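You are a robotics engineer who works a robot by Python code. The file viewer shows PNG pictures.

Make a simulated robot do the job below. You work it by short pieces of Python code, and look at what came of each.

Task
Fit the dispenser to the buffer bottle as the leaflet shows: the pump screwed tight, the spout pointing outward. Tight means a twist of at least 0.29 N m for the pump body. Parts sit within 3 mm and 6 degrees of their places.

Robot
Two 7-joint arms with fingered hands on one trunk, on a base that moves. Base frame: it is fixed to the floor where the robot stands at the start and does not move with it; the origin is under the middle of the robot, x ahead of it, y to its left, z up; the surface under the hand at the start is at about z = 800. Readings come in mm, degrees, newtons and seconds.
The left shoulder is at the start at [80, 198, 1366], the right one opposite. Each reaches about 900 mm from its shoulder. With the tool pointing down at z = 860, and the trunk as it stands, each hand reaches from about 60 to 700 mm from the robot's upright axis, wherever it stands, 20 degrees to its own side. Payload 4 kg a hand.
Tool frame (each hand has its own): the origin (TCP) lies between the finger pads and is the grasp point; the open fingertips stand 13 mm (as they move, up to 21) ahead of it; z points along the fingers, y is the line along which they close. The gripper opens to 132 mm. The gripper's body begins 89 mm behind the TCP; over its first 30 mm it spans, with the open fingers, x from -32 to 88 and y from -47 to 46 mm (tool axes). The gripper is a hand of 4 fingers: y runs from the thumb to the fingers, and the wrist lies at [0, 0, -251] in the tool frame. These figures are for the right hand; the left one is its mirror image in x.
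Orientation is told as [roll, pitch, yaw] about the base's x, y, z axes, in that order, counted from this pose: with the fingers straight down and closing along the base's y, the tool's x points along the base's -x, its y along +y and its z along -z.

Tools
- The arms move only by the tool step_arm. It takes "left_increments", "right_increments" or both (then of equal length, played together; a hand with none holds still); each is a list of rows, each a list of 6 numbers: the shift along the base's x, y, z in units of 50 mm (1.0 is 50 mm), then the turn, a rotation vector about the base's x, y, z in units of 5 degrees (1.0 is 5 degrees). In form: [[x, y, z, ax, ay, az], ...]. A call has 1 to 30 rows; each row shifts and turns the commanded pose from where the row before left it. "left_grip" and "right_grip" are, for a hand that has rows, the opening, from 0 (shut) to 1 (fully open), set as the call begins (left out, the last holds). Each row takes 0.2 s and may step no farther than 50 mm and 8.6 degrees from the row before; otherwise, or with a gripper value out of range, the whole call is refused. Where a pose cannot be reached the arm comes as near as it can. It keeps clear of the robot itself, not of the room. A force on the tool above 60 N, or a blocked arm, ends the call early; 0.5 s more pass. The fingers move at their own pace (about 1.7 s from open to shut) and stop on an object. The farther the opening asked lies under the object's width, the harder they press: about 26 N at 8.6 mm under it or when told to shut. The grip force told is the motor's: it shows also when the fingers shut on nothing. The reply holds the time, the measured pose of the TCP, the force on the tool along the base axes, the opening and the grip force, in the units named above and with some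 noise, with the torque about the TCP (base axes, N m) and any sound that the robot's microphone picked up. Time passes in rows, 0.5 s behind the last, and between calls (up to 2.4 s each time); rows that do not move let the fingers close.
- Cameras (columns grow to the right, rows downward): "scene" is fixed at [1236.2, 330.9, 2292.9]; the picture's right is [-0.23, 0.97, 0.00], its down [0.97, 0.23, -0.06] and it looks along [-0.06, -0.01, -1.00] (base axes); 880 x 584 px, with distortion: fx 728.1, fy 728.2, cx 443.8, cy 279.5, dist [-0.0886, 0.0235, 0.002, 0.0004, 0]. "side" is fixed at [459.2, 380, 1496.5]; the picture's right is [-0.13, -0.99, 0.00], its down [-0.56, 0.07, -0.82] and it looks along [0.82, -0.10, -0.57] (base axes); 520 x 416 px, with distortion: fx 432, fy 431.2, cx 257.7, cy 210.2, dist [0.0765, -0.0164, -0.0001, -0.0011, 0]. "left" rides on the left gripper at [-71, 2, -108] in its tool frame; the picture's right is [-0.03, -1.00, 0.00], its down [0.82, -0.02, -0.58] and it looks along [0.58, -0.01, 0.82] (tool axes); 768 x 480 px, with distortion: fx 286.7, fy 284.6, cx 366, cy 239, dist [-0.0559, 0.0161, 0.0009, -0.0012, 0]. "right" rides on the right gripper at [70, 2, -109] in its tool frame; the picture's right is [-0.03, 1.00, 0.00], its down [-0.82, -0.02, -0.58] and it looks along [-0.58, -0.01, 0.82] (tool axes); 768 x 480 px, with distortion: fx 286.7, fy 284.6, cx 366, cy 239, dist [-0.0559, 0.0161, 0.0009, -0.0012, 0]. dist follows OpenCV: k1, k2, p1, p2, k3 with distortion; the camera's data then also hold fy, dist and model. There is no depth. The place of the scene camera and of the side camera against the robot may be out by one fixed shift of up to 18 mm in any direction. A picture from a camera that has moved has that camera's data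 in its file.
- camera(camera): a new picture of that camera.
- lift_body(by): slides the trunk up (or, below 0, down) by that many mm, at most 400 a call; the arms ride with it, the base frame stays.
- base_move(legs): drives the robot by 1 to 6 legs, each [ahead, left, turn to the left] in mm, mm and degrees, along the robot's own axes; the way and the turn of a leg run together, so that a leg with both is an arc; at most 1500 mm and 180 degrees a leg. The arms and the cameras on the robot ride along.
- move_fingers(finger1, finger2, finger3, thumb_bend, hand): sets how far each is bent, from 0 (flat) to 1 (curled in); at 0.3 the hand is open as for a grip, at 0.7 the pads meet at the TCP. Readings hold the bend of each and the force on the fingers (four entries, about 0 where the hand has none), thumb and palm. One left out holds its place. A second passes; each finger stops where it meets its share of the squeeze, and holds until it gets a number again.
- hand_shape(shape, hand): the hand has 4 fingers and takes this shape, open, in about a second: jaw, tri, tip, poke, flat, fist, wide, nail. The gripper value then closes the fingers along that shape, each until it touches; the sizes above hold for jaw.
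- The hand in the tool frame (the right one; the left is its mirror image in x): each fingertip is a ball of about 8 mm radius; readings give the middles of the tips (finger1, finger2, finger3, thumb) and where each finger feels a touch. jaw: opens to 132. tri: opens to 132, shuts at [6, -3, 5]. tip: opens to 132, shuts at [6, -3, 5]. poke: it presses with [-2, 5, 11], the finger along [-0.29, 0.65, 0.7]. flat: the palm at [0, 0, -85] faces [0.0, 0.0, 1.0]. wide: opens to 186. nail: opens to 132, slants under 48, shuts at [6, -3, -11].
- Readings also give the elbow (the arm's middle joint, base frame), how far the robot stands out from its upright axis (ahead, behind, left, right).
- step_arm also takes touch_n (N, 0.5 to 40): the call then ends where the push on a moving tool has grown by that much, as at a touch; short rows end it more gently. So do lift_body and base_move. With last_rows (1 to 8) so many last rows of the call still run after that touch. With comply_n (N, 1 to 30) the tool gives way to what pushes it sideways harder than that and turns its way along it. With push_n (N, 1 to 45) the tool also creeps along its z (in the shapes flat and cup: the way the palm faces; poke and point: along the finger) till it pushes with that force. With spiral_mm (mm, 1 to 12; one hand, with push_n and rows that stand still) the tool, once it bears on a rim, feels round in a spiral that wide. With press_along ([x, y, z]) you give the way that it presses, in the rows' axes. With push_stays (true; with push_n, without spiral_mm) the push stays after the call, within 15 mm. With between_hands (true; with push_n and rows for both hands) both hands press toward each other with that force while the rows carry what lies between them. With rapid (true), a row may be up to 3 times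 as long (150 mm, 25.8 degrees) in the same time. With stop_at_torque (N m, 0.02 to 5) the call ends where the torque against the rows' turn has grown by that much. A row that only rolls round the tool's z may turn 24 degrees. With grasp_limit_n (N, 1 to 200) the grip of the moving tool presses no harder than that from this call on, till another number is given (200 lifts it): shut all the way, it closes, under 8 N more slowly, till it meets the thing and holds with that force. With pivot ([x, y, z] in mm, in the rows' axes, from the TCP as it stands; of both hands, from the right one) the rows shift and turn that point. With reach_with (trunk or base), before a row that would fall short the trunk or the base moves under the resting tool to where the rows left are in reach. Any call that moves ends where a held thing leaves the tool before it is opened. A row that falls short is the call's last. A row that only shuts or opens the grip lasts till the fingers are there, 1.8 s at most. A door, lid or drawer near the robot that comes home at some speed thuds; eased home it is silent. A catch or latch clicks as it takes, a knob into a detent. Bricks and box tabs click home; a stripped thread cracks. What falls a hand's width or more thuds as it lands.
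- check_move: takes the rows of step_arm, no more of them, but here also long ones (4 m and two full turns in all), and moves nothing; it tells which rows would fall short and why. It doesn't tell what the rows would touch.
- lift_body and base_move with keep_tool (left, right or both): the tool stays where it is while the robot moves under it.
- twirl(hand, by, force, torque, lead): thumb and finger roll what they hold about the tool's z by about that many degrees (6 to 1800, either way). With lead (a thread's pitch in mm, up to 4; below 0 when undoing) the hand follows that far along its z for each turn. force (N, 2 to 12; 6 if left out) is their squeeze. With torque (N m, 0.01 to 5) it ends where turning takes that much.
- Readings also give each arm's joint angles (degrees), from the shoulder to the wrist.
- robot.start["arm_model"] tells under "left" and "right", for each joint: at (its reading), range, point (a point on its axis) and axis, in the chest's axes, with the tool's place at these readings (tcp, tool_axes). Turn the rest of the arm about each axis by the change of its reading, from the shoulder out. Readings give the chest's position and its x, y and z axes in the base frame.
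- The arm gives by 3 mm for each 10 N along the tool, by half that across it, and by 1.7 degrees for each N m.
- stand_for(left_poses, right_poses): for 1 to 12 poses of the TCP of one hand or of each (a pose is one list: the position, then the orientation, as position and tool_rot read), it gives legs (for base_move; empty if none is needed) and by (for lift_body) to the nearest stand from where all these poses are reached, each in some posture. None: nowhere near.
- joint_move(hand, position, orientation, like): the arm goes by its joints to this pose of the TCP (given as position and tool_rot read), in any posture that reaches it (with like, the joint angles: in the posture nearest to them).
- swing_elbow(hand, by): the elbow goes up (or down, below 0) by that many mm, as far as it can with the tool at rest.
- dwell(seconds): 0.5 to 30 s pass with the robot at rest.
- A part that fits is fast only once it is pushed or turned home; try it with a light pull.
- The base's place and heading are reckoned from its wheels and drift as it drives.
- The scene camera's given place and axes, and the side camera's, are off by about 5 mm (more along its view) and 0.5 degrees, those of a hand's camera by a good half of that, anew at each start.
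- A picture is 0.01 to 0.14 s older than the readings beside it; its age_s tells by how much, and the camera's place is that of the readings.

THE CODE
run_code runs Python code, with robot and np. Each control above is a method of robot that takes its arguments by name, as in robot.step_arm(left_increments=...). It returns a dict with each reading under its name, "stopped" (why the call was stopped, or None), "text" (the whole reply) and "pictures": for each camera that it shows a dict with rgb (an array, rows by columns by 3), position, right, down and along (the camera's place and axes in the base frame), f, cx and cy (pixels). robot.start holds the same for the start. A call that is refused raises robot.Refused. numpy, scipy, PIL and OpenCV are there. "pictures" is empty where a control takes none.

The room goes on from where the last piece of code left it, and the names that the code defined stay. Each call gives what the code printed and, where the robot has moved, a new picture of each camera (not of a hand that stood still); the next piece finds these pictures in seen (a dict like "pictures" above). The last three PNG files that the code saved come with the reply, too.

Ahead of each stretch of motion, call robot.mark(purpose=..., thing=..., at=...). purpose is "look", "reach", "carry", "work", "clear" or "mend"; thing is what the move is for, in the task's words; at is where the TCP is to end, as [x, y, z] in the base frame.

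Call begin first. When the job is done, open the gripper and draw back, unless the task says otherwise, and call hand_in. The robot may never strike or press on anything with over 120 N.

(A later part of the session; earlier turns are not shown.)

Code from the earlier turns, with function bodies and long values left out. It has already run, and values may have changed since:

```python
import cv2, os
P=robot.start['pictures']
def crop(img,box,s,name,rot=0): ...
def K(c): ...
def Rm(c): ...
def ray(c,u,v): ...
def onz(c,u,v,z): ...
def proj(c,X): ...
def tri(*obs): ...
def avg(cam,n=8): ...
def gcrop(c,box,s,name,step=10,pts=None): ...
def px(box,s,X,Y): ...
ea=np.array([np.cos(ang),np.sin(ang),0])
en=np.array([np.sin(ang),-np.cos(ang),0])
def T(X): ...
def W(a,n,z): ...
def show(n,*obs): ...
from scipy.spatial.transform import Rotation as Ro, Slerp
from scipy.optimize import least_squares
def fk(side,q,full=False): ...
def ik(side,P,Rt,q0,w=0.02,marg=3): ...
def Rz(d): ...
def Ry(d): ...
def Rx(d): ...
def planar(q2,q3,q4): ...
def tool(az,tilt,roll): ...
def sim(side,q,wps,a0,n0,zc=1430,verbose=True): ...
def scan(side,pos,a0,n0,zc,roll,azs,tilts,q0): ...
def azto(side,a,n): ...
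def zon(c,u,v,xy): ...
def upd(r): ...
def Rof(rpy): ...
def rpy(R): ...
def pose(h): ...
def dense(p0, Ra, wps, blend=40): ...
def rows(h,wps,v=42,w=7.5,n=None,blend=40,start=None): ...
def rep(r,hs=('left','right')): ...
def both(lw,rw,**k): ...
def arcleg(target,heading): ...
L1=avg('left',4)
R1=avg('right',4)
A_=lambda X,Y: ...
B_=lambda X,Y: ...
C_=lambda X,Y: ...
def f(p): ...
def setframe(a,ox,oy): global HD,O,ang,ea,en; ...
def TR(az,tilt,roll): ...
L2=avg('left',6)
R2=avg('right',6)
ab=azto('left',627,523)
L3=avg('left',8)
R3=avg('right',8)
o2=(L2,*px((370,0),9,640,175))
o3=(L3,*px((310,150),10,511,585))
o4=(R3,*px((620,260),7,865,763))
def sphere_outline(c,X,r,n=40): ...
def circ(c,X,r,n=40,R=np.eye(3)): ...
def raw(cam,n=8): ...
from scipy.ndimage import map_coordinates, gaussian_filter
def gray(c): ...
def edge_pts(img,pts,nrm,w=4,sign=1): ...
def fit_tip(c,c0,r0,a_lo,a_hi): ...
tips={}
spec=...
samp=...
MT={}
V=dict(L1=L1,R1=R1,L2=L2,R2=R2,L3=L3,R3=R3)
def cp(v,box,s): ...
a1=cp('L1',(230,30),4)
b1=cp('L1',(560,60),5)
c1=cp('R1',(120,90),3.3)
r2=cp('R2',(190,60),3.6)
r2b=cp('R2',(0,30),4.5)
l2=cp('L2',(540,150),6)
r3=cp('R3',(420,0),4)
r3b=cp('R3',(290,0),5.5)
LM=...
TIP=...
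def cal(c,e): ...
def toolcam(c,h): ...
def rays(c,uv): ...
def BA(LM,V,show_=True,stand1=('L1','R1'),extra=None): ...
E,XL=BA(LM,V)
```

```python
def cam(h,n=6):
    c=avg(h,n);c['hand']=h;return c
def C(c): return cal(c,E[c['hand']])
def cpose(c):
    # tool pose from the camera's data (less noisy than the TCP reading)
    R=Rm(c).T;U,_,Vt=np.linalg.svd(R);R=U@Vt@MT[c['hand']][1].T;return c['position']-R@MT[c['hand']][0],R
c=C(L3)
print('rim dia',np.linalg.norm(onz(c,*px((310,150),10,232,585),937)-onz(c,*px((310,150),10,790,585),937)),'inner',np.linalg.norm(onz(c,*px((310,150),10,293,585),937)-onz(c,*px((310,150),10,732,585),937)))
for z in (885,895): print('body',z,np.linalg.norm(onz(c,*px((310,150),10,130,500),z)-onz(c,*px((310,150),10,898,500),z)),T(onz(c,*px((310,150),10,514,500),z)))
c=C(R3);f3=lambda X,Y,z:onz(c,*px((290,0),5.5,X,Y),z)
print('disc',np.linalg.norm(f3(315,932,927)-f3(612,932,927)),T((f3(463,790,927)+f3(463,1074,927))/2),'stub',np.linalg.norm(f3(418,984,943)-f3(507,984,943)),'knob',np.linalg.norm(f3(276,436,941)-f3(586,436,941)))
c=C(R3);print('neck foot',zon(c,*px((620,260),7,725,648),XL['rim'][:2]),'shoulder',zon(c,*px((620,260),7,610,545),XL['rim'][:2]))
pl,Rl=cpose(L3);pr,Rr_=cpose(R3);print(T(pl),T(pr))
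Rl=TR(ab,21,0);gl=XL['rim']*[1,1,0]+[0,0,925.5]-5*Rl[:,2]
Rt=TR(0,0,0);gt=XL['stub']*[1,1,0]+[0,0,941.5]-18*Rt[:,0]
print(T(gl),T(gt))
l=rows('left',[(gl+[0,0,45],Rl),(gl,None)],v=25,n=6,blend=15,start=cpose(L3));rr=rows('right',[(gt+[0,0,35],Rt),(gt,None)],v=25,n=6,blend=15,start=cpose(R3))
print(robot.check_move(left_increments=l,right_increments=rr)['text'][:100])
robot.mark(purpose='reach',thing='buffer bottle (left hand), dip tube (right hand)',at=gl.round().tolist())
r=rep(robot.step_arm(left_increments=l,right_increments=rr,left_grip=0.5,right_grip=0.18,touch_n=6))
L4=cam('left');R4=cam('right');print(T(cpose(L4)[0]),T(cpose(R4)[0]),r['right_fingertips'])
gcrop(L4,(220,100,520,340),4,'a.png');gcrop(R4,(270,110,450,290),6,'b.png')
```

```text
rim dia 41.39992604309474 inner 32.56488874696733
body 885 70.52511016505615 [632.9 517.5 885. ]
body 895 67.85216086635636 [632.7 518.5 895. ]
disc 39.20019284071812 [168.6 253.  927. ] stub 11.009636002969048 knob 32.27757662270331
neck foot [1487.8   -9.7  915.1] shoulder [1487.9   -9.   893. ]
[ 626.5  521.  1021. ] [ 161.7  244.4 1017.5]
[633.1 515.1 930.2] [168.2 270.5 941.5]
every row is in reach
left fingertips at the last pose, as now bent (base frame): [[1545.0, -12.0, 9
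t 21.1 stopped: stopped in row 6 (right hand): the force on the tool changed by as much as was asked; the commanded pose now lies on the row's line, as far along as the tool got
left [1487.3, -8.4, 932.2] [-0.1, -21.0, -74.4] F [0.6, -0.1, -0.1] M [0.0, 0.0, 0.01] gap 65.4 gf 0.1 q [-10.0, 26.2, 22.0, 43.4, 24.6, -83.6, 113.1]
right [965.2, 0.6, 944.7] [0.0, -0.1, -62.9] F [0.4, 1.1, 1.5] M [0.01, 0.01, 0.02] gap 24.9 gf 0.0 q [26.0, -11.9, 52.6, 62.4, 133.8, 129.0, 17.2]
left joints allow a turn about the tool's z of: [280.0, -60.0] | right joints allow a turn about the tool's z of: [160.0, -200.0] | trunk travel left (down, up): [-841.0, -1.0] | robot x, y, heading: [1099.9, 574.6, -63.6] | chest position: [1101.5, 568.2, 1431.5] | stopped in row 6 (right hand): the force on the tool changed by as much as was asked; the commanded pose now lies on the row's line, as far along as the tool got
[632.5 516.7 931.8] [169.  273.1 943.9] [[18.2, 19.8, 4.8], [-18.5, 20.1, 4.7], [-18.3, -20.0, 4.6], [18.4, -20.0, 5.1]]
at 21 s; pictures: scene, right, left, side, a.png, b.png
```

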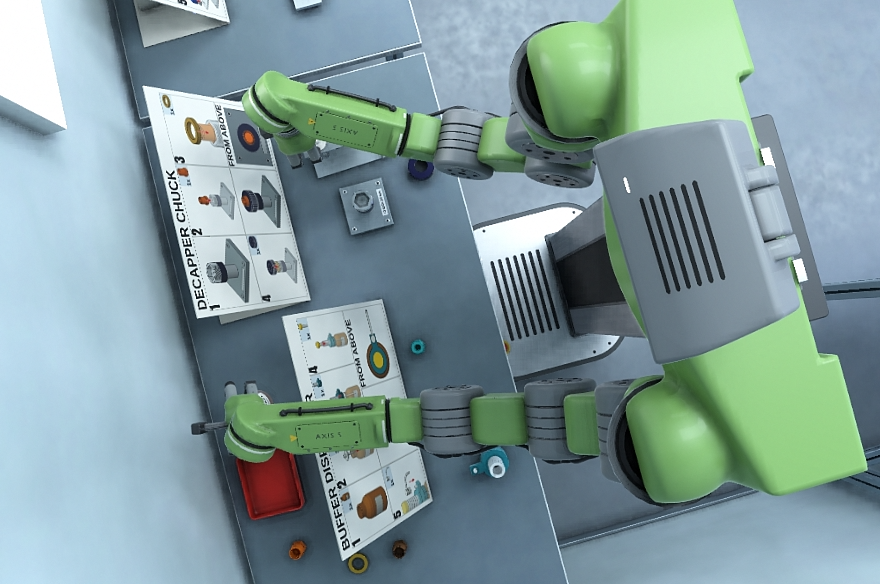

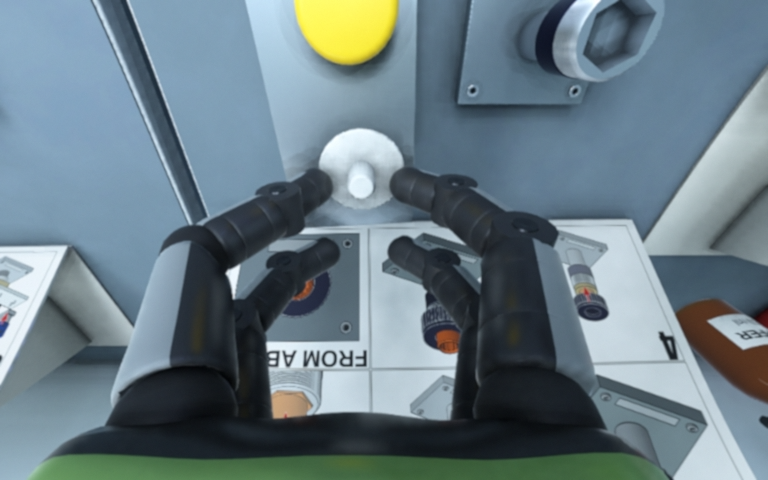

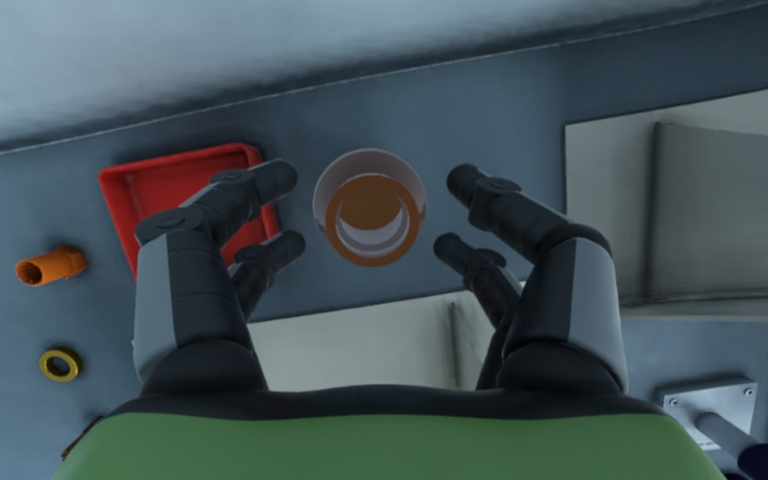

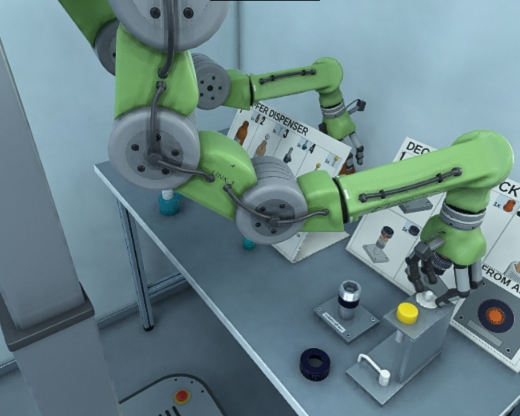

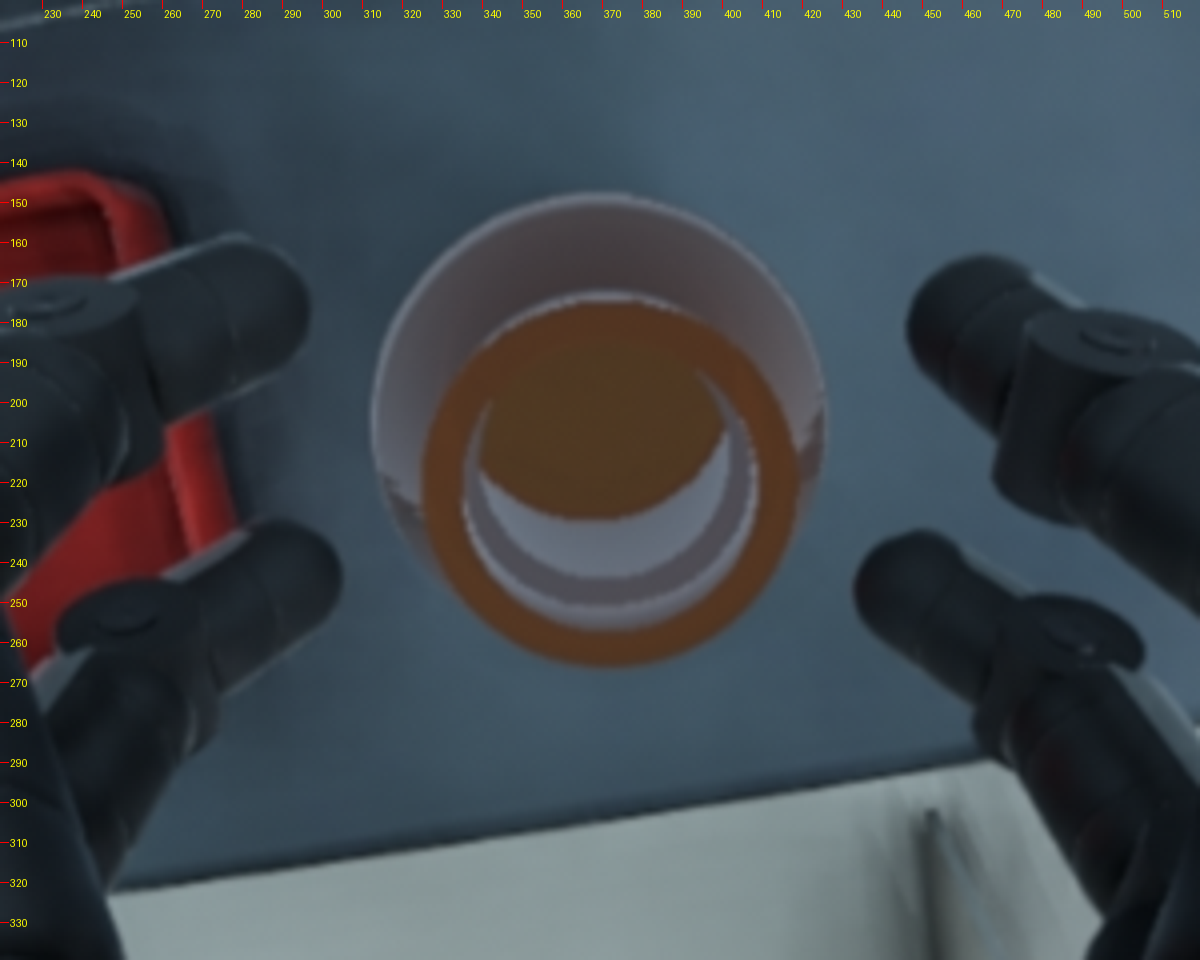

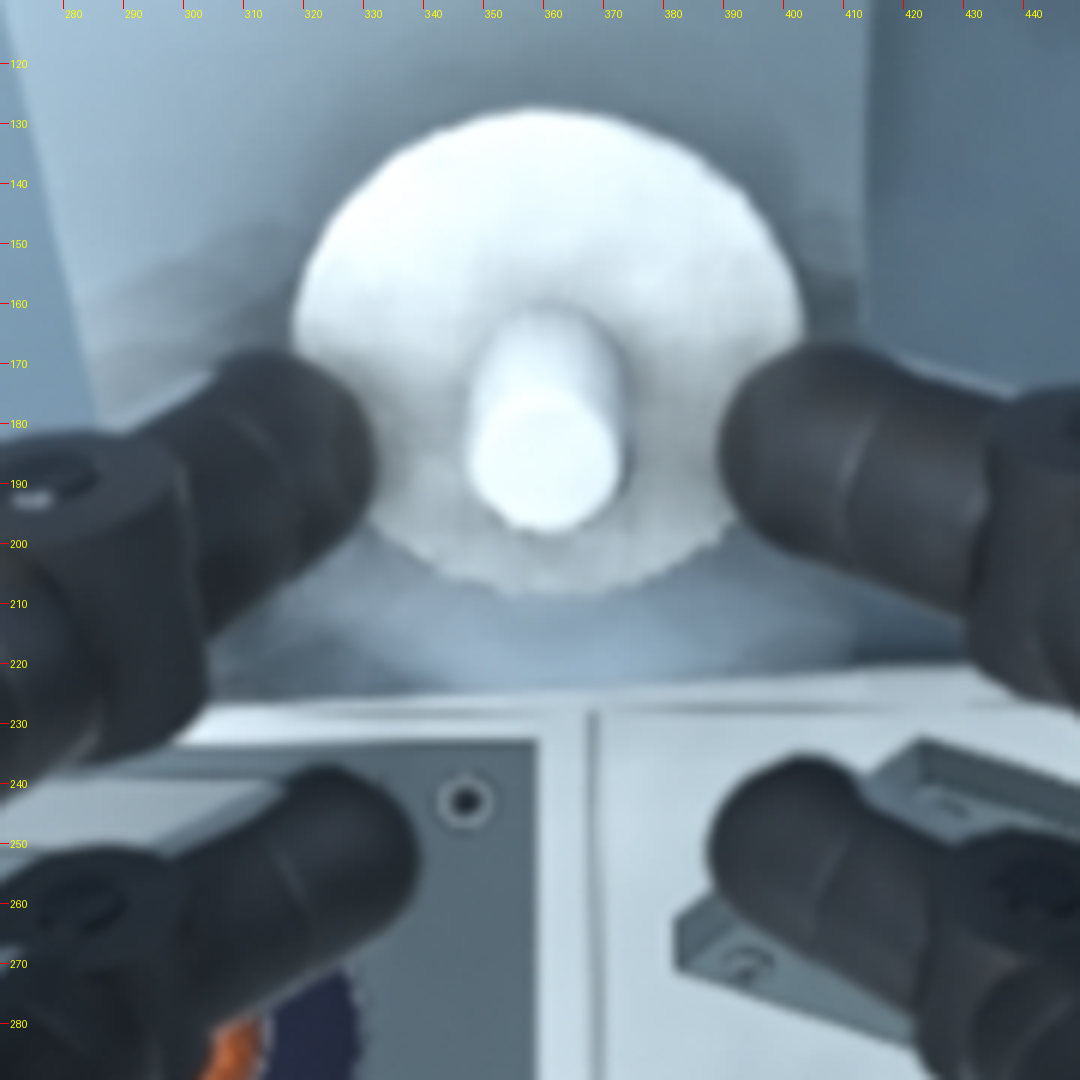

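```python
print([ (k,v) for k,v in r.items() if 'touch' in k or 'finger forces' in k])
def ring_edges(c,X,rad,sign,img=None,w=3,angs=None,thr=4,R=np.eye(3),n=72):
    img=gaussian_filter(gray(c),.5) if img is None else img
    t=np.linspace(0,2*np.pi,n,endpoint=False);o=(R@np.array([np.cos(t),np.sin(t),0*t])).T
    p=proj(c,X+rad*o);tg=np.roll(p,-1,0)-np.roll(p,1,0);nr=np.c_[tg[:,1],-tg[:,0]];nr/=np.linalg.norm(nr,axis=1)[:,None]
    nr*=np.sign(np.sum(nr*(p-p.mean(0)),1))[:,None]
    e=edge_pts(img,p,nr,w=w,sign=sign);ok=(e[:,3]==0)&(e[:,2]>thr)
    if angs is not None:
        a=np.degrees(np.arctan2(-nr[:,1],nr[:,0]));k=np.zeros(n,bool)
        for lo,hi in angs: k|=((a-lo)%360)<=(hi-lo)
        ok&=k
    return e[ok,:2]
def fit_ring(views,X,rad,fix_r=False,fix_z=False,it=3):
    X=np.array(X,float)
    for i in range(it):
        es=[ring_edges(c,X,rad,**k) for c,k in views];ds=[rays(c,e) for (c,k),e in zip(views,es)]
        def f(p):
            res=[]
            for (c,k),d in zip(views,ds):
                t=(p[2]-c['position'][2])/d[:,2];q=c['position']+d*t[:,None];res+=list((np.hypot(q[:,0]-p[0],q[:,1]-p[1])-p[3])*286/t)
            return np.r_[res,(p[3]-rad)*(100 if fix_r else 0),(p[2]-X[2])*(100 if fix_z else 0)]
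        s=least_squares(f,[*X,rad],loss='soft_l1',f_scale=.3);X=s.x[:3];rad=s.x[3]
    print('ring',T(X),'r %.2f'%rad,'rms %.2f'%np.sqrt(np.mean(s.fun**2)),[len(e) for e in es]);return X,rad,es
Xd,rd,es=fit_ring([(C(R3),dict(sign=-1)),(C(R4),dict(sign=-1,angs=[(0,180),(235,305)]))],W(168.6,253,927),19.6)
Xd2,_,_=fit_ring([(C(R3),dict(sign=-1)),(C(R4),dict(sign=-1,angs=[(0,180),(235,305)])),(C(R2),dict(sign=-1,angs=[(40,180)]))],Xd,rd)
show('stub',(C(R2),*px((0,30),4.5,462,908)),(C(R3),*px((290,0),5.5,462,984)),(C(R4),*px((270,110),6,544,460)))
red=lambda c:gaussian_filter(c['rgb'][:,:,0].astype(float)-c['rgb'][:,:,2],.5)
Xr,rr_,es2=fit_ring([(C(c),dict(sign=-1,img=red(c),thr=2)) for c in (L3,L4,L2)],XL['rim'],20.7)
gcrop(R4,(270,110,450,290),6,'a.png',pts=es[1]);gcrop(L4,(300,130,440,280),6,'b.png',pts=es2[1])
p,R=cpose(R4);print('disc in tool',R.T@(Xd-p));p,R=cpose(L4);print('rim in tool',R.T@(Xr-p),'axis at 925.5',R.T@(Xr*[1,1,0]+[0,0,925.5]-p))
```

```text
[('left_finger forces', [0.0, 0.0, 0.0, 0.0, 0.0, 0.1]), ('right_finger forces', [1.2, 0.0, 0.0, 0.0, 0.0, 0.0]), ('right_touch', [[21.3, 19.2, 14.2], None, None, None])]
ring [168.6 253.6 926. ] r 19.65 rms 0.33 [72, 50]
ring [168.6 252.7 928.4] r 19.30 rms 0.41 [72, 50, 27]
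stub [954.3  18.3 943.5] [0.3, 0.5, 0.3] table [168.3 252.9 943.5]
ring [632.4 516.7 936.4] r 20.49 rms 0.87 [72, 72, 67]
disc in tool [19.6 -0.3 17.8]
rim in tool [-1.6 -0.2 -4.3] axis at 925.5 [ 2.3 -0.1  5.9]
at 21 s; pictures: a.png, b.png
```

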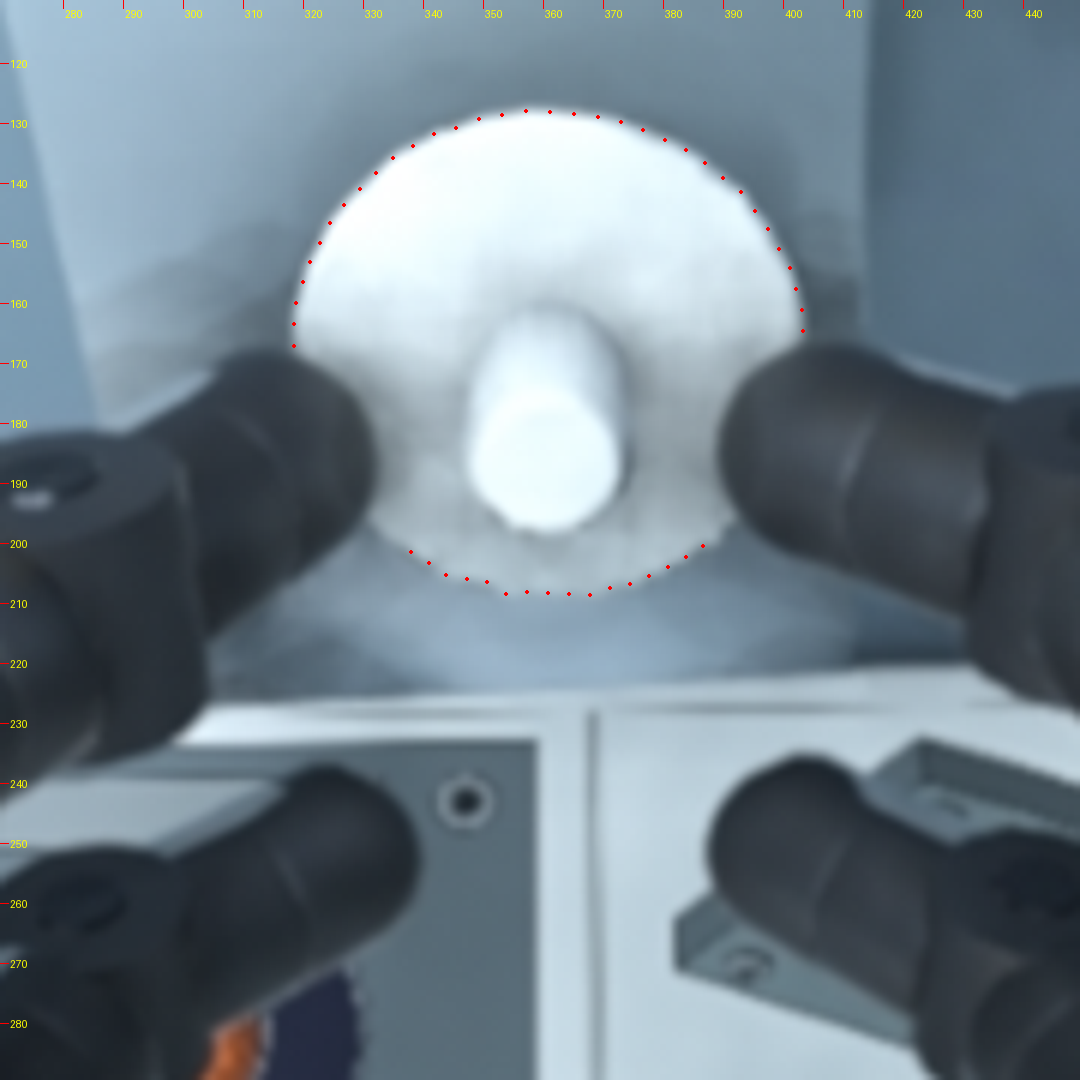

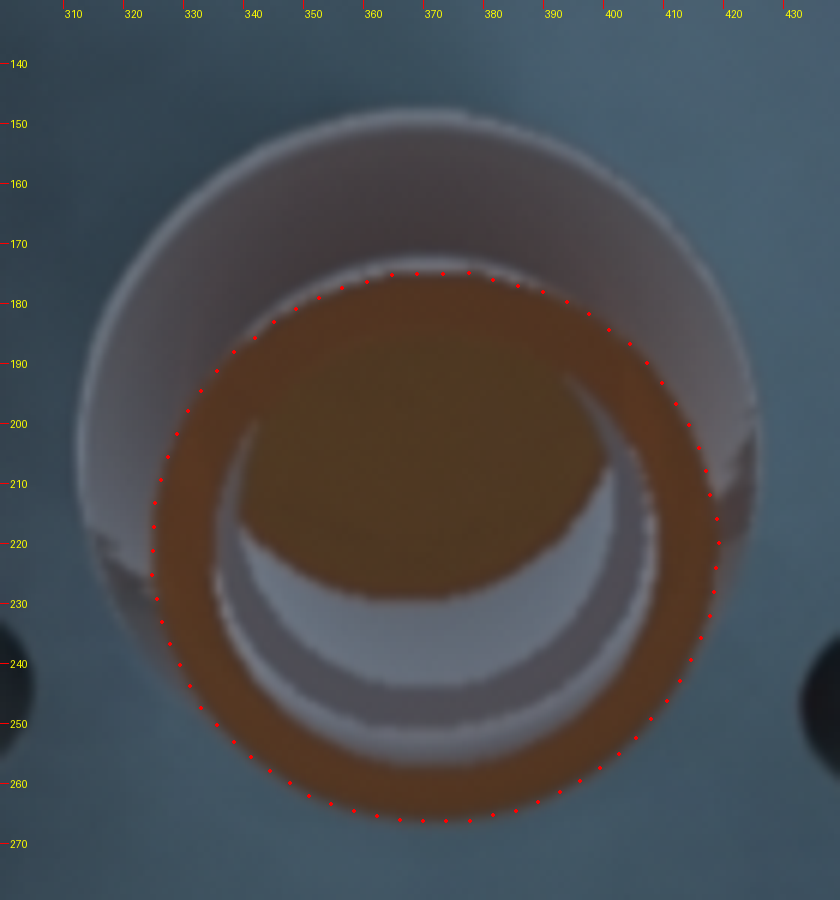

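```python
pl,Rl=cpose(L4);pr,Rt=cpose(R4)
dl=Rl@np.array([2.3,-0.1,0.9]);dr=Rt@np.array([2.5,-0.3,-0.6])
Z=[0,0,0,0,0,0]
def sh(d): return [*(np.array(d,float)/50),0,0,0]
r=rep(robot.step_arm(left_increments=[sh(dl)],right_increments=[sh(dr)]))
R5=cam('right',3);L5=cam('left',3);print(Rt.T@(cpose(R5)[0]-pr),Rl.T@(cpose(L5)[0]-pl))
X,_,_=fit_ring([(C(R5),dict(sign=-1,angs=[(0,180),(235,305)]))],W(168.6,252.5,929),19.2,fix_z=True);p,R=cpose(R5);dt=R.T@(X-p);print('disc in tool',dt)
if abs(dt[0]-18)<1.6:
    r=rep(robot.step_arm(left_increments=[Z],right_increments=[Z],left_grip=0,right_grip=0,grasp_limit_n=12))
    print([(k,v) for k,v in r.items() if 'touch' in k or 'finger forces' in k or 'tips' in k])
```

```text
t 22.4 stopped: None
left [1487.0, -5.4, 931.8] [-0.1, -21.0, -74.4] F [0.0, 0.5, 0.0] M [-0.02, 0.02, -0.01] gap 65.4 gf 0.0 q [-10.0, 25.5, 22.4, 44.0, 24.7, -83.9, 113.2]
right [963.3, 3.8, 947.7] [0.0, -0.2, -62.9] F [-0.2, -1.0, 1.4] M [0.01, 0.01, -0.01] gap 24.7 gf 0.0 q [26.3, -12.7, 53.2, 63.0, 133.4, 129.5, 16.6]
left joints allow a turn about the tool's z of: [280.0, -60.0] | right joints allow a turn about the tool's z of: [160.0, -200.0] | trunk travel left (down, up): [-841.0, -1.0] | robot x, y, heading: [1099.9, 574.7, -63.6] | chest position: [1101.8, 568.2, 1431.5]
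[ 2.4 -1.6 -3.5] [ 2.6  1.2 -1.7]
ring [167.9 253.4 929. ] r 19.46 rms 0.39 [49]
disc in tool [17.4  0.7 18.3]
t 24.7 stopped: None
left [1486.9, -5.2, 932.2] [-0.2, -20.6, -74.4] F [0.2, 0.3, 1.1] M [0.12, 0.04, -0.02] gap 25.8 gf 8.4 q [-10.0, 25.7, 22.4, 43.8, 24.8, -84.2, 113.3]
right [963.6, 4.0, 947.6] [-0.1, -0.2, -63.1] F [1.4, 0.5, 0.3] M [0.04, -0.02, -0.04] gap 6.3 gf 11.6 q [26.3, -12.6, 53.2, 62.9, 133.5, 129.5, 16.6]
left joints allow a turn about the tool's z of: [280.0, -60.0] | right joints allow a turn about the tool's z of: [160.0, -200.0] | trunk travel left (down, up): [-841.0, -1.0] | robot x, y, heading: [1099.9, 574.7, -63.6] | chest position: [1101.9, 568.5, 1431.5]
[('left_finger forces', [6.4, 6.6, 7.5, 0.0, 5.6, 0.1]), ('left_fingertips', [[-17.6, 21.8, 5.1], [17.8, 20.6, 4.6], [18.8, -18.6, 5.1], [-18.8, -20.0, 4.8]]), ('left_touch', [[-14.6, 15.6, 3.9], [13.4, 19.9, 12.7], [14.1, -18.2, 14.6], [-14.8, -15.8, 3.4]]), ('right_finger forces', [10.5, 0.0, 0.0, 0.0, 9.8, 0.0]), ('right_fingertips', [[18.0, 9.8, 4.6], [-17.8, 4.6, 4.7], [-19.2, -6.8, 5.1], [17.4, -12.0, 4.7]]), ('right_touch', [[18.1, 5.0, 4.2], None, None, [17.7, -6.6, 3.8]])]
at 25 s; pictures: scene, right, left, side
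```

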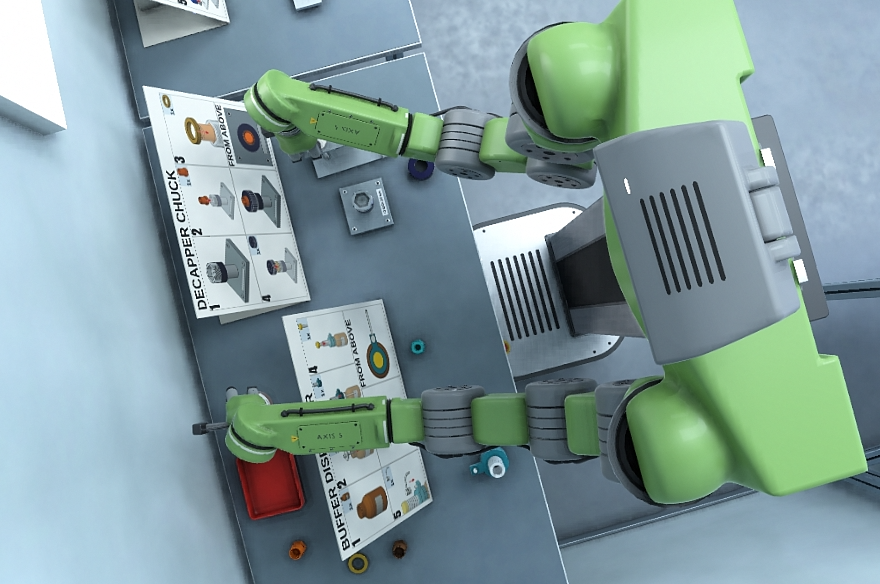

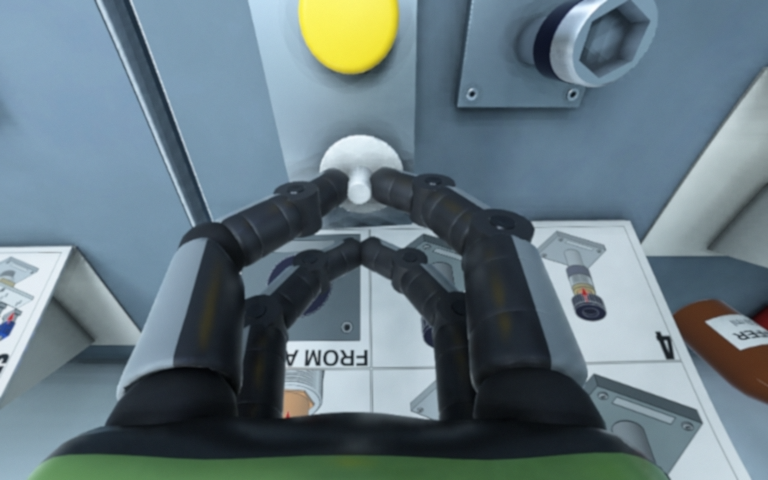

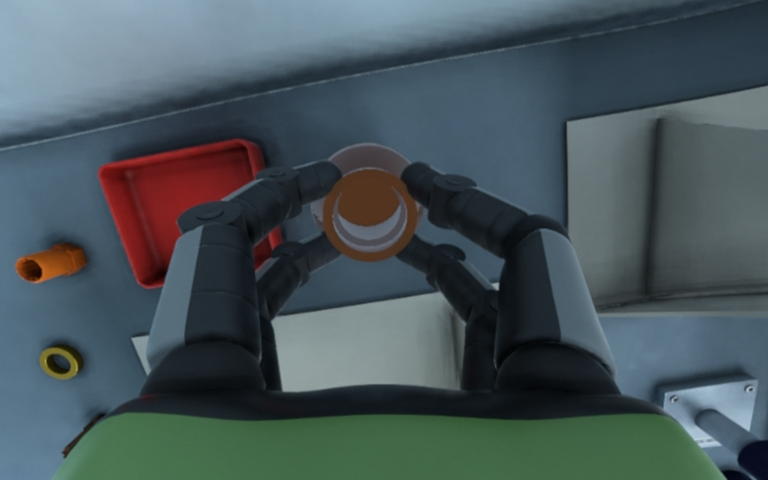

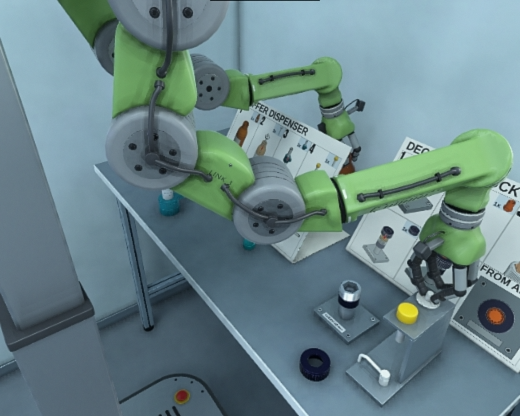

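```python
R6=cam('right',8);L6=cam('left',6)
p,R=cpose(R6);print(T(p))
gcrop(R6,(310,125,410,225),10,'a.png')
for z in (943,945,947):
    X,rad,e=fit_ring([(C(R6),dict(sign=-1,angs=[(200,340)],w=3))],W(168,252.5,z),5.4,fix_z=True);print(R.T@(X-p))
for z in (926,928,930):
    X,rad,e=fit_ring([(C(R6),dict(sign=-1,angs=[(10,170),(240,300)],w=3))],W(168,253,z),19.4,fix_z=True);print(R.T@(X-p))
Xr,rr_,es2=fit_ring([(C(c),dict(sign=-1,img=red(c),thr=2)) for c in (L6,)],XL['rim'],20.5,fix_r=True)
pl,Rl=cpose(L6);rim_t=Rl.T@(Xr-pl);print(rim_t,T(pl))
```

```text
[167.7 270.6 947.3]
ring [166.4 255.7 943. ] r 5.10 rms 0.15 [29]
[14.9 -1.2  4.2]
ring [166.4 254.7 945. ] r 4.99 rms 0.16 [29]
[15.8 -1.2  2.2]
ring [166.5 253.8 947. ] r 4.87 rms 0.16 [29]
[16.8 -1.1  0.2]
ring [167.  255.3 926. ] r 20.10 rms 0.30 [44]
[15.4 -0.6 21.2]
ring [167.1 254.4 928. ] r 19.79 rms 0.30 [44]
[16.3 -0.5 19.2]
ring [167.1 253.6 930. ] r 19.48 rms 0.29 [44]
[17.1 -0.5 17.2]
ring [634.5 516.7 937.4] r 20.50 rms 0.43 [72]
[-4.2  0.8 -3.8] [634.1 513.9 932.4]
at 25 s; pictures: a.png
```

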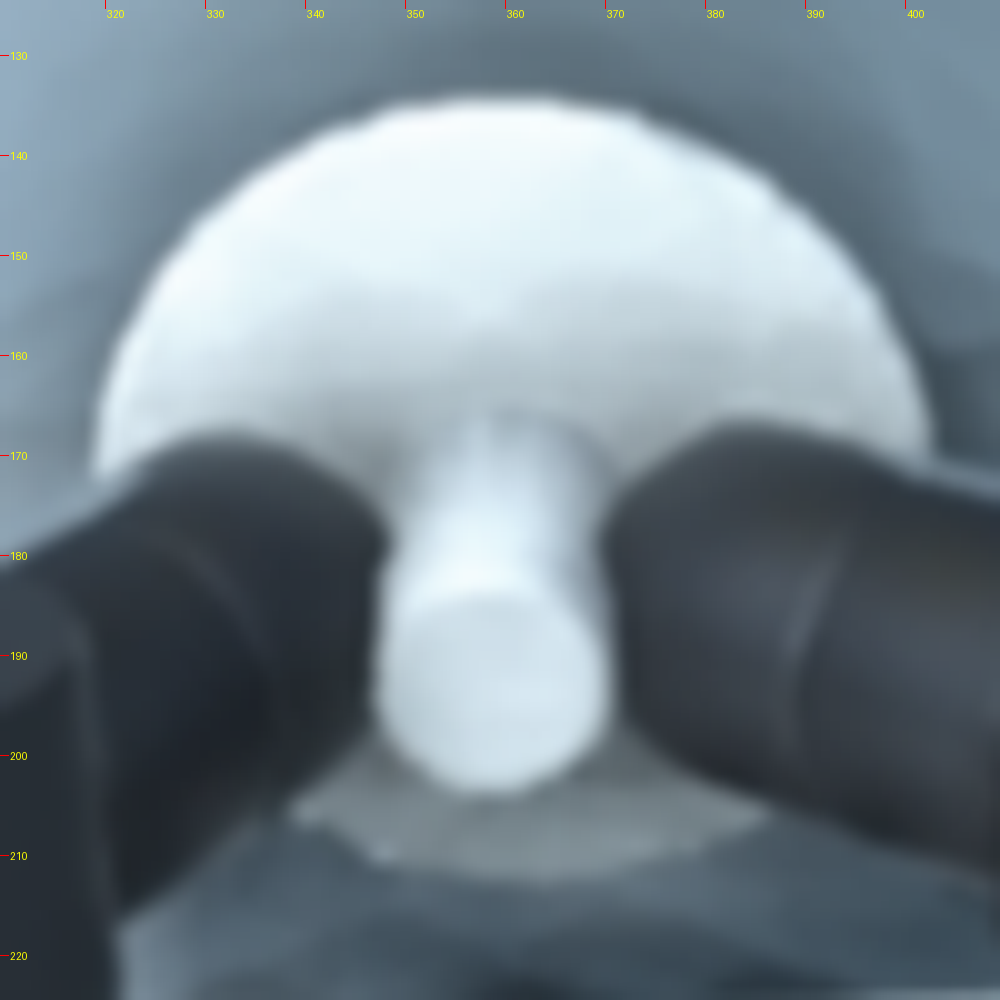

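```python
robot.mark(purpose='carry',thing='buffer bottle',at=W(735,130,932).round().tolist())
l=[Z]+rows('left',[(pl+[0,0,130],Rl)],v=35,start=(pl,Rl))
r=rep(robot.step_arm(left_increments=l,left_grip=0,grasp_limit_n=200),('left',))
print([(k,v) for k,v in r.items() if 'touch' in k or 'finger forces' in k or 'left_fingertips' in k])
L7=cam('left');p7,R7=cpose(L7)
Xr,rr_,es2=fit_ring([(C(c),dict(sign=-1,img=red(c),thr=2)) for c in (L7,)],p7+R7@rim_t,20.5,fix_r=True);print(R7.T@(Xr-p7),rim_t,T(p7),rpy(R7))
im=np.hstack([L6['rgb'][120:290,290:450],L7['rgb'][120:290,290:450]]);gcrop(im,(0,0,320,170),4.5,'a.png')
```

```text
t 26.4 stopped: None
left [1487.8, -5.9, 1063.5] [-0.1, -21.0, -74.5] F [-0.8, 0.6, -3.1] M [0.02, 0.01, 0.02] gap 23.5 gf 23.1 q [-10.0, 22.0, 39.6, 48.5, 35.1, -108.2, 123.7]
left joints allow a turn about the tool's z of: [300.0, -50.0] | trunk travel left (down, up): [-841.0, -1.0] | robot x, y, heading: [1099.9, 574.7, -63.6] | chest position: [1102.0, 568.1, 1431.5]
[('left_finger forces', [20.4, 17.6, 17.8, 0.0, 18.0, 0.1]), ('left_fingertips', [[-18.5, 17.8, 4.5], [17.7, 16.9, 3.6], [18.0, -14.9, 4.1], [-19.2, -17.2, 4.1]]), ('left_touch', [[-14.6, 14.5, 4.1], [14.2, 14.2, 8.9], [15.5, -13.2, 7.1], [-15.3, -13.3, 2.8]]), ('right_finger forces', [10.5, 0.0, 0.0, 0.0, 9.8, 0.1]), ('right_touch', [[17.8, 4.9, 5.2], None, None, [18.2, -7.2, 3.9]])]
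ring [ 633.4  515.1 1065.9] r 20.50 rms 0.85 [54]
[-2.4  0.2 -2.5] [-4.2  0.8 -3.8] [ 633.4  513.7 1062.7] [ -0.2 -20.9 -74.4]
at 26 s; pictures: scene, left, side, a.png
```

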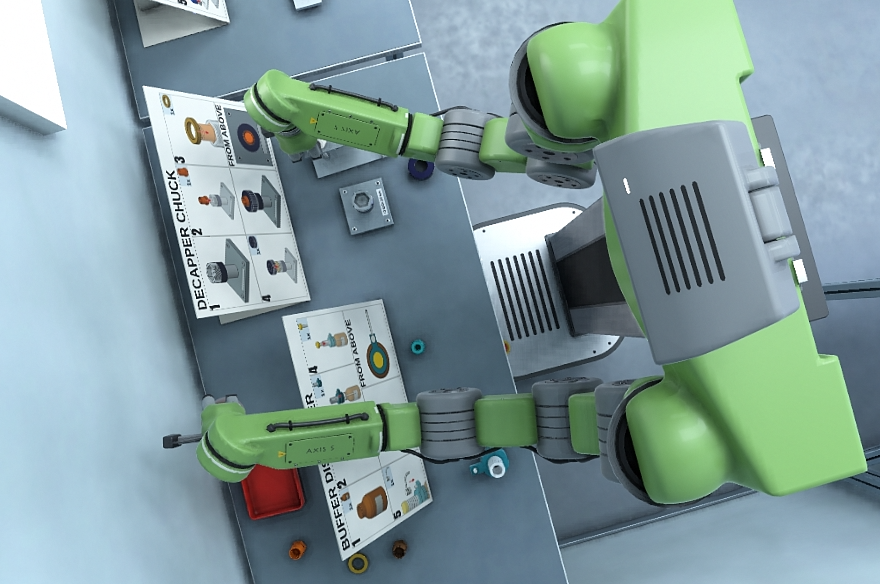

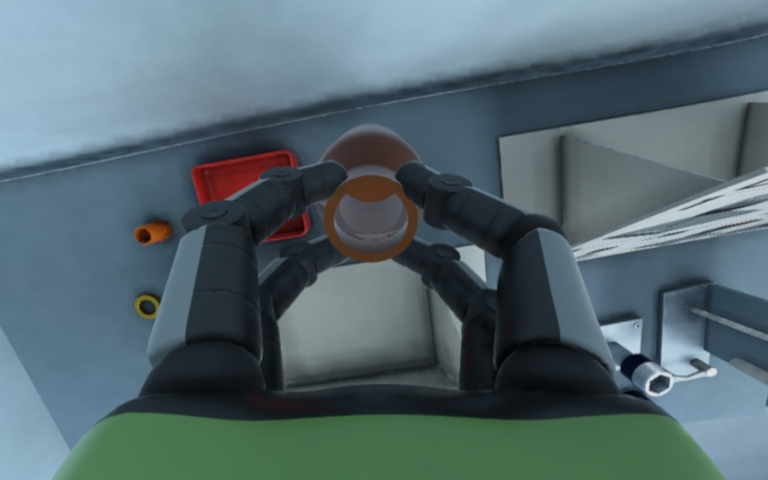

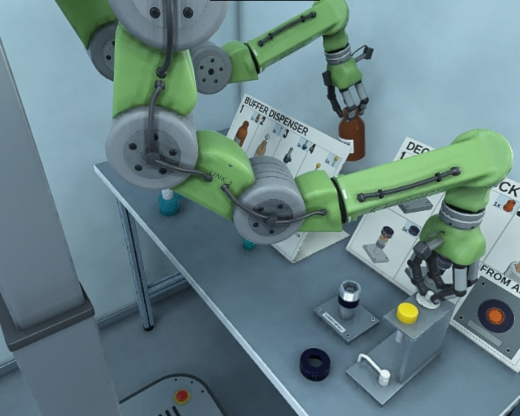

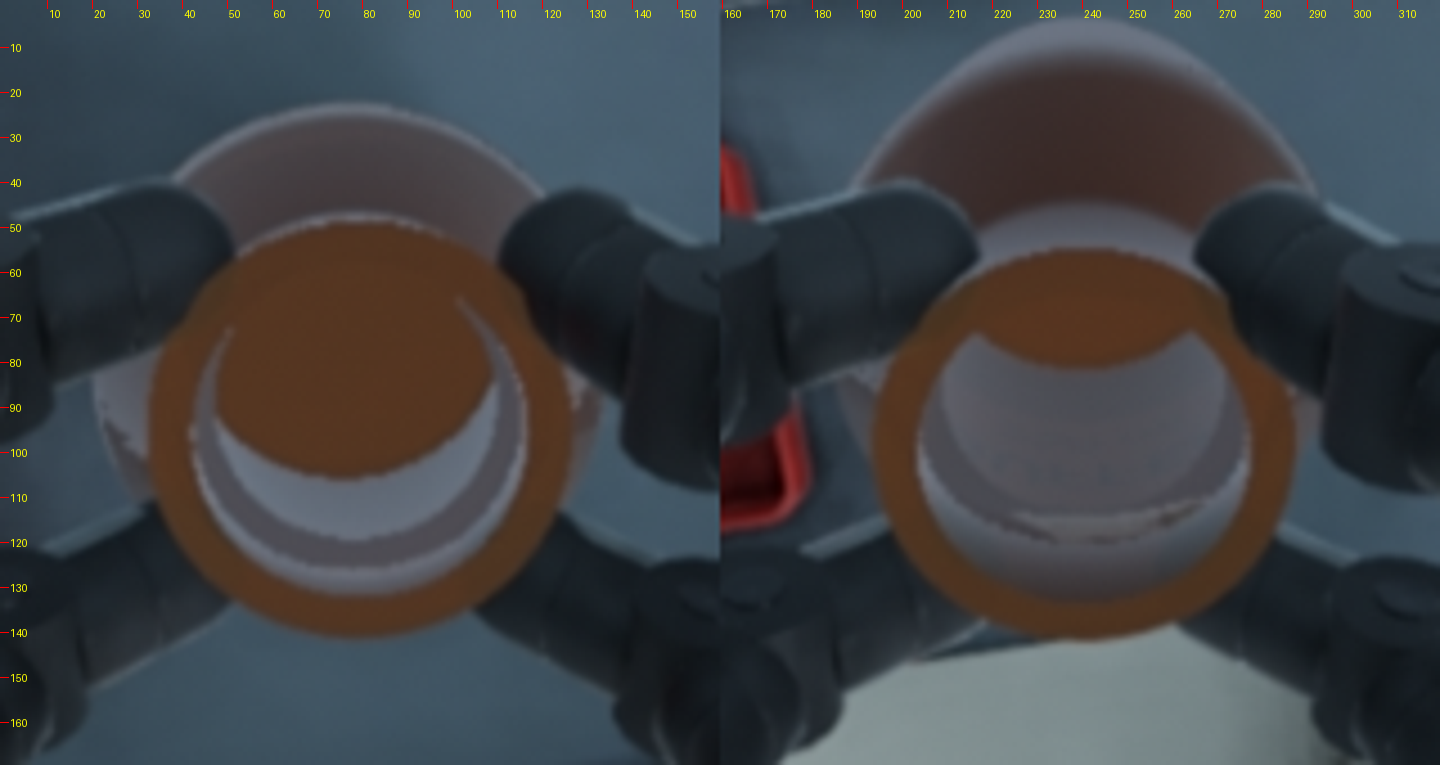

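```python
def bottle_pose(c,rim0,ax0,H=135,rb=34.5,verbose=True):
    c=C(c);rim=np.array(rim0,float);ax=np.array(ax0,float)
    def frame(ax):
        ax=ax/np.linalg.norm(ax);u=np.cross([0,1,0],ax);u/=np.linalg.norm(u);return np.c_[u,np.cross(ax,u),ax]
    for it in range(4):
        F=frame(ax)
        e1=ring_edges(c,rim,20.5,-1,img=red(c),R=F,thr=2,angs=[(65,115),(160,380)],w=4)
        e2=ring_edges(c,rim-H*F[:,2],rb,-1,R=F,thr=2,angs=[(55,125)],w=6 if it<2 else 3)
        d1=rays(c,e1);d2=rays(c,e2)
        def f(p):
            a=np.array([p[3],p[4],1]);a/=np.linalg.norm(a);res=[]
            for d,X,rad in((d1,p[:3],20.5),(d2,p[:3]-H*a,rb)):
                t=((X-c['position'])@a)/(d@a);q=c['position']+d*t[:,None];res+=list((np.linalg.norm(q-X,axis=1)-rad)*286/t)
            return res
        s=least_squares(f,[*rim,ax[0]/ax[2],ax[1]/ax[2]],loss='soft_l1',f_scale=.3);rim=s.x[:3];ax=np.array([*s.x[3:],1]);ax/=np.linalg.norm(ax)
    print('rms %.2f'%np.sqrt(np.mean(s.fun**2)),len(e1),len(e2));return rim,ax,np.vstack([e1,e2])
rim,ax,e=bottle_pose(L7,Xr,Rz(HD+ab)@Ry(-15)@[0,0,1.])
print('lean',np.degrees(np.arccos(ax[2])),'axis tool',R7.T@ax*100,'rim tool',R7.T@(rim-p7),'bottom',T(rim-137*ax))
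gcrop(L7,(290,110,450,280),5,'a.png',pts=e)
S7=avg('side',4);gcrop(S7,(320,80,390,175),9,'b.png')
```

```text
rms 0.81 55 9
lean 16.461690118451966 axis tool [ -7.8   0.8 -99.7] rim tool [-3.7  0.5 -7.1] bottom [624.8 552.5 939.3]
at 26 s; pictures: a.png, b.png
```

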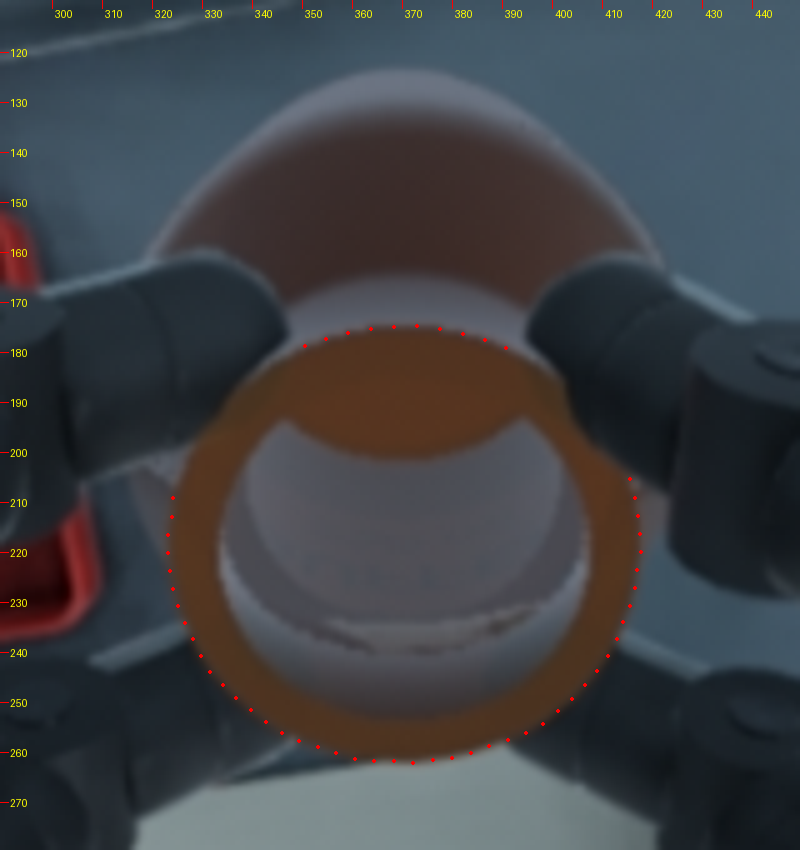

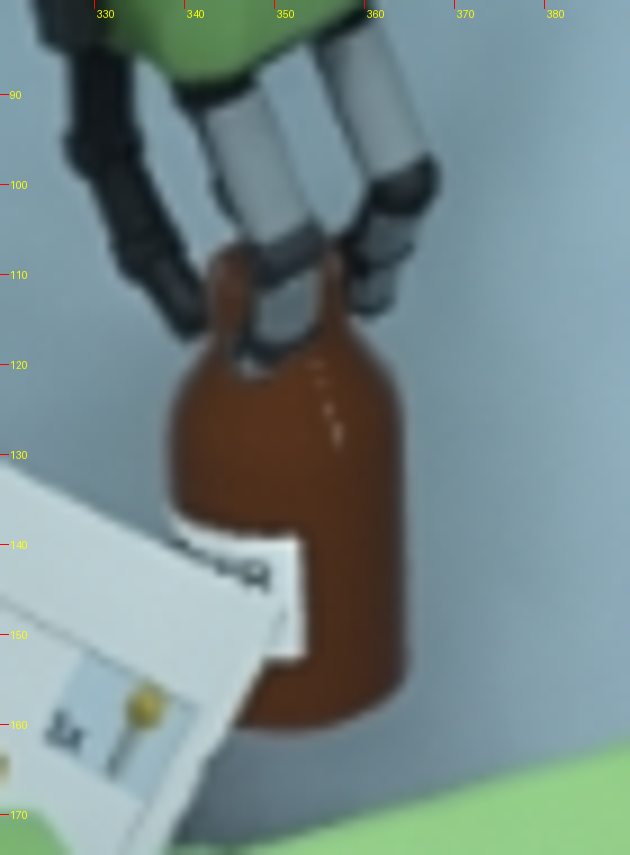

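```python
az=ab
lw=[(W(633,508,1175),R7),(W(645,435,1230),TR(az,22,0)),(W(675,312,1226),TR(az,23,0)),(W(712,190,1120),TR(az,16,0)),(W(735,130,1020),TR(az,7,0)),(W(735,130,962),TR(az,6,0))]
pr,Rt=cpose(R6)
rw=[(pr+[0,0,128],Rt)]
l=rows('left',lw,v=36,start=(p7,R7),blend=35);n=len(l)
rr=rows('right',rw,n=10,start=(pr,Rt));rr=rr+[Z]*(n-len(rr));print(n)
ck=robot.check_move(left_increments=l,right_increments=rr)['text'];print(ck[:400])
if ck.startswith('every row'):
    robot.mark(purpose='carry',thing='buffer bottle (left hand), dip tube (right hand)',at=W(735,130,962).round().tolist())
    r=rep(robot.step_arm(left_increments=l,right_increments=rr))
    print([(k,v) for k,v in r.items() if 'touch' in k or 'finger forces' in k])
    L8=cam('left');R8=cam('right');p8,R8l=cpose(L8);print(T(p8),T(cpose(R8)[0]))
    rim8,ax8,e=bottle_pose(L8,p8+R8l@R7.T@(rim-p7),R8l@R7.T@ax)
    print('lean',np.degrees(np.arccos(ax8[2])),ax8@ea*57.3,ax8@en*57.3,'axis tool',R8l.T@ax8*100,'rim tool',R8l.T@(rim8-p8),'bottom',T(rim8-137*ax8))
    gcrop(L8,(290,100,450,280),5,'a.png',pts=e)
```

```text
20
every row is in reach
left fingertips at the last pose, as now bent (base frame): [[1428.0, 369.0, 960.0], [1417.0, 403.0, 956.0], [1386.0, 394.0, 956.0], [1395.0, 359.0, 960.0]]
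right fingertips at the last pose, as now bent (base frame): [[963.0, 25.0, 1070.0], [974.0, -10.0, 1070.0], [964.0, -15.0, 1071.0], [944.0, 15.0, 1071.0]]
t 30.9 stopped: None
left [1406.5, 382.2, 961.1] [0.3, -6.1, -74.4] F [-0.4, 0.2, -1.7] M [0.02, -0.01, 0.0] gap 23.4 gf 25.8 q [-1.3, -52.4, 50.8, 109.8, 46.4, -127.8, 126.3]
right [962.3, 5.5, 1075.7] [0.0, -0.2, -63.1] F [-0.2, 1.3, -0.5] M [0.0, 0.0, 0.01] gap 6.2 gf 12.2 q [26.3, -19.8, 87.5, 46.8, 116.8, 151.7, 0.1]
left joints allow a turn about the tool's z of: [310.0, -50.0] | right joints allow a turn about the tool's z of: [180.0, -180.0] | trunk travel left (down, up): [-841.0, -1.0] | robot x, y, heading: [1099.9, 574.7, -63.6] | chest position: [1100.9, 570.2, 1422.3]
[('left_finger forces', [29.0, 24.9, 24.5, 0.0, 24.6, 0.1]), ('left_touch', [[-15.5, 14.0, 3.2], [14.7, 13.7, 7.7], [15.8, -11.8, 6.1], [-16.1, -14.2, 2.2]]), ('right_finger forces', [10.0, 0.0, 0.0, 0.0, 9.9, 0.0]), ('right_touch', [[18.8, 4.9, 4.0], None, None, [17.5, -7.0, 3.4]])]
[736.  130.5 960.8] [ 168.7  269.2 1075.1]
Traceback (most recent call last):
  File "code28", line 14, in <module>
    rim8,ax8,e=bottle_pose(L8,p8+R8l@R7.T@(rim-p7),R8l@R7.T@ax)
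               ~~~~~~~~~~~^^^^^^^^^^^^^^^^^^^^^^^^^^^^^^^^^^^^^
  File "code27", line 10, in bottle_pose
    d1=rays(c,e1);d2=rays(c,e2)
                     ~~~~^^^^^^
  File "code21", line 28, in rays
    p=cv2.undistortPointsIter(np.array(uv,float).reshape(-1,1,2),K(c),np.array(c['dist'],float),None,None,(3,100,1e-10))[:,0]
      ~~~~~~~~~~~~~~~~~~~~~~~^^^^^^^^^^^^^^^^^^^^^^^^^^^^^^^^^^^^^^^^^^^^^^^^^^^^^^^^^^^^^^^^^^^^^^^^^^^^^^^^^^^^^^^^^^^
cv2.error: OpenCV(4.12.0) /io/opencv/modules/calib3d/src/undistort.dispatch.cpp:347: error: (-215:Assertion failed) CV_IS_MAT(_src) && CV_IS_MAT(_dst) && (_src->rows == 1 || _src->cols == 1) && (_dst->rows == 1 || _dst->cols == 1) && _src->cols + _src->rows - 1 == _dst->rows + _dst->cols - 1 && (CV_MAT_TYPE(_src->type) == CV_32FC2 || CV_MAT_TYPE(_src->type) == CV_64FC2) && (CV_MAT_TYPE(_dst->type) == CV_32FC2 || CV_MAT_TYPE(_dst->type) == CV_64FC2) in function 'cvUndistortPointsInternal'
at 31 s; pictures: scene, right, left, side
```

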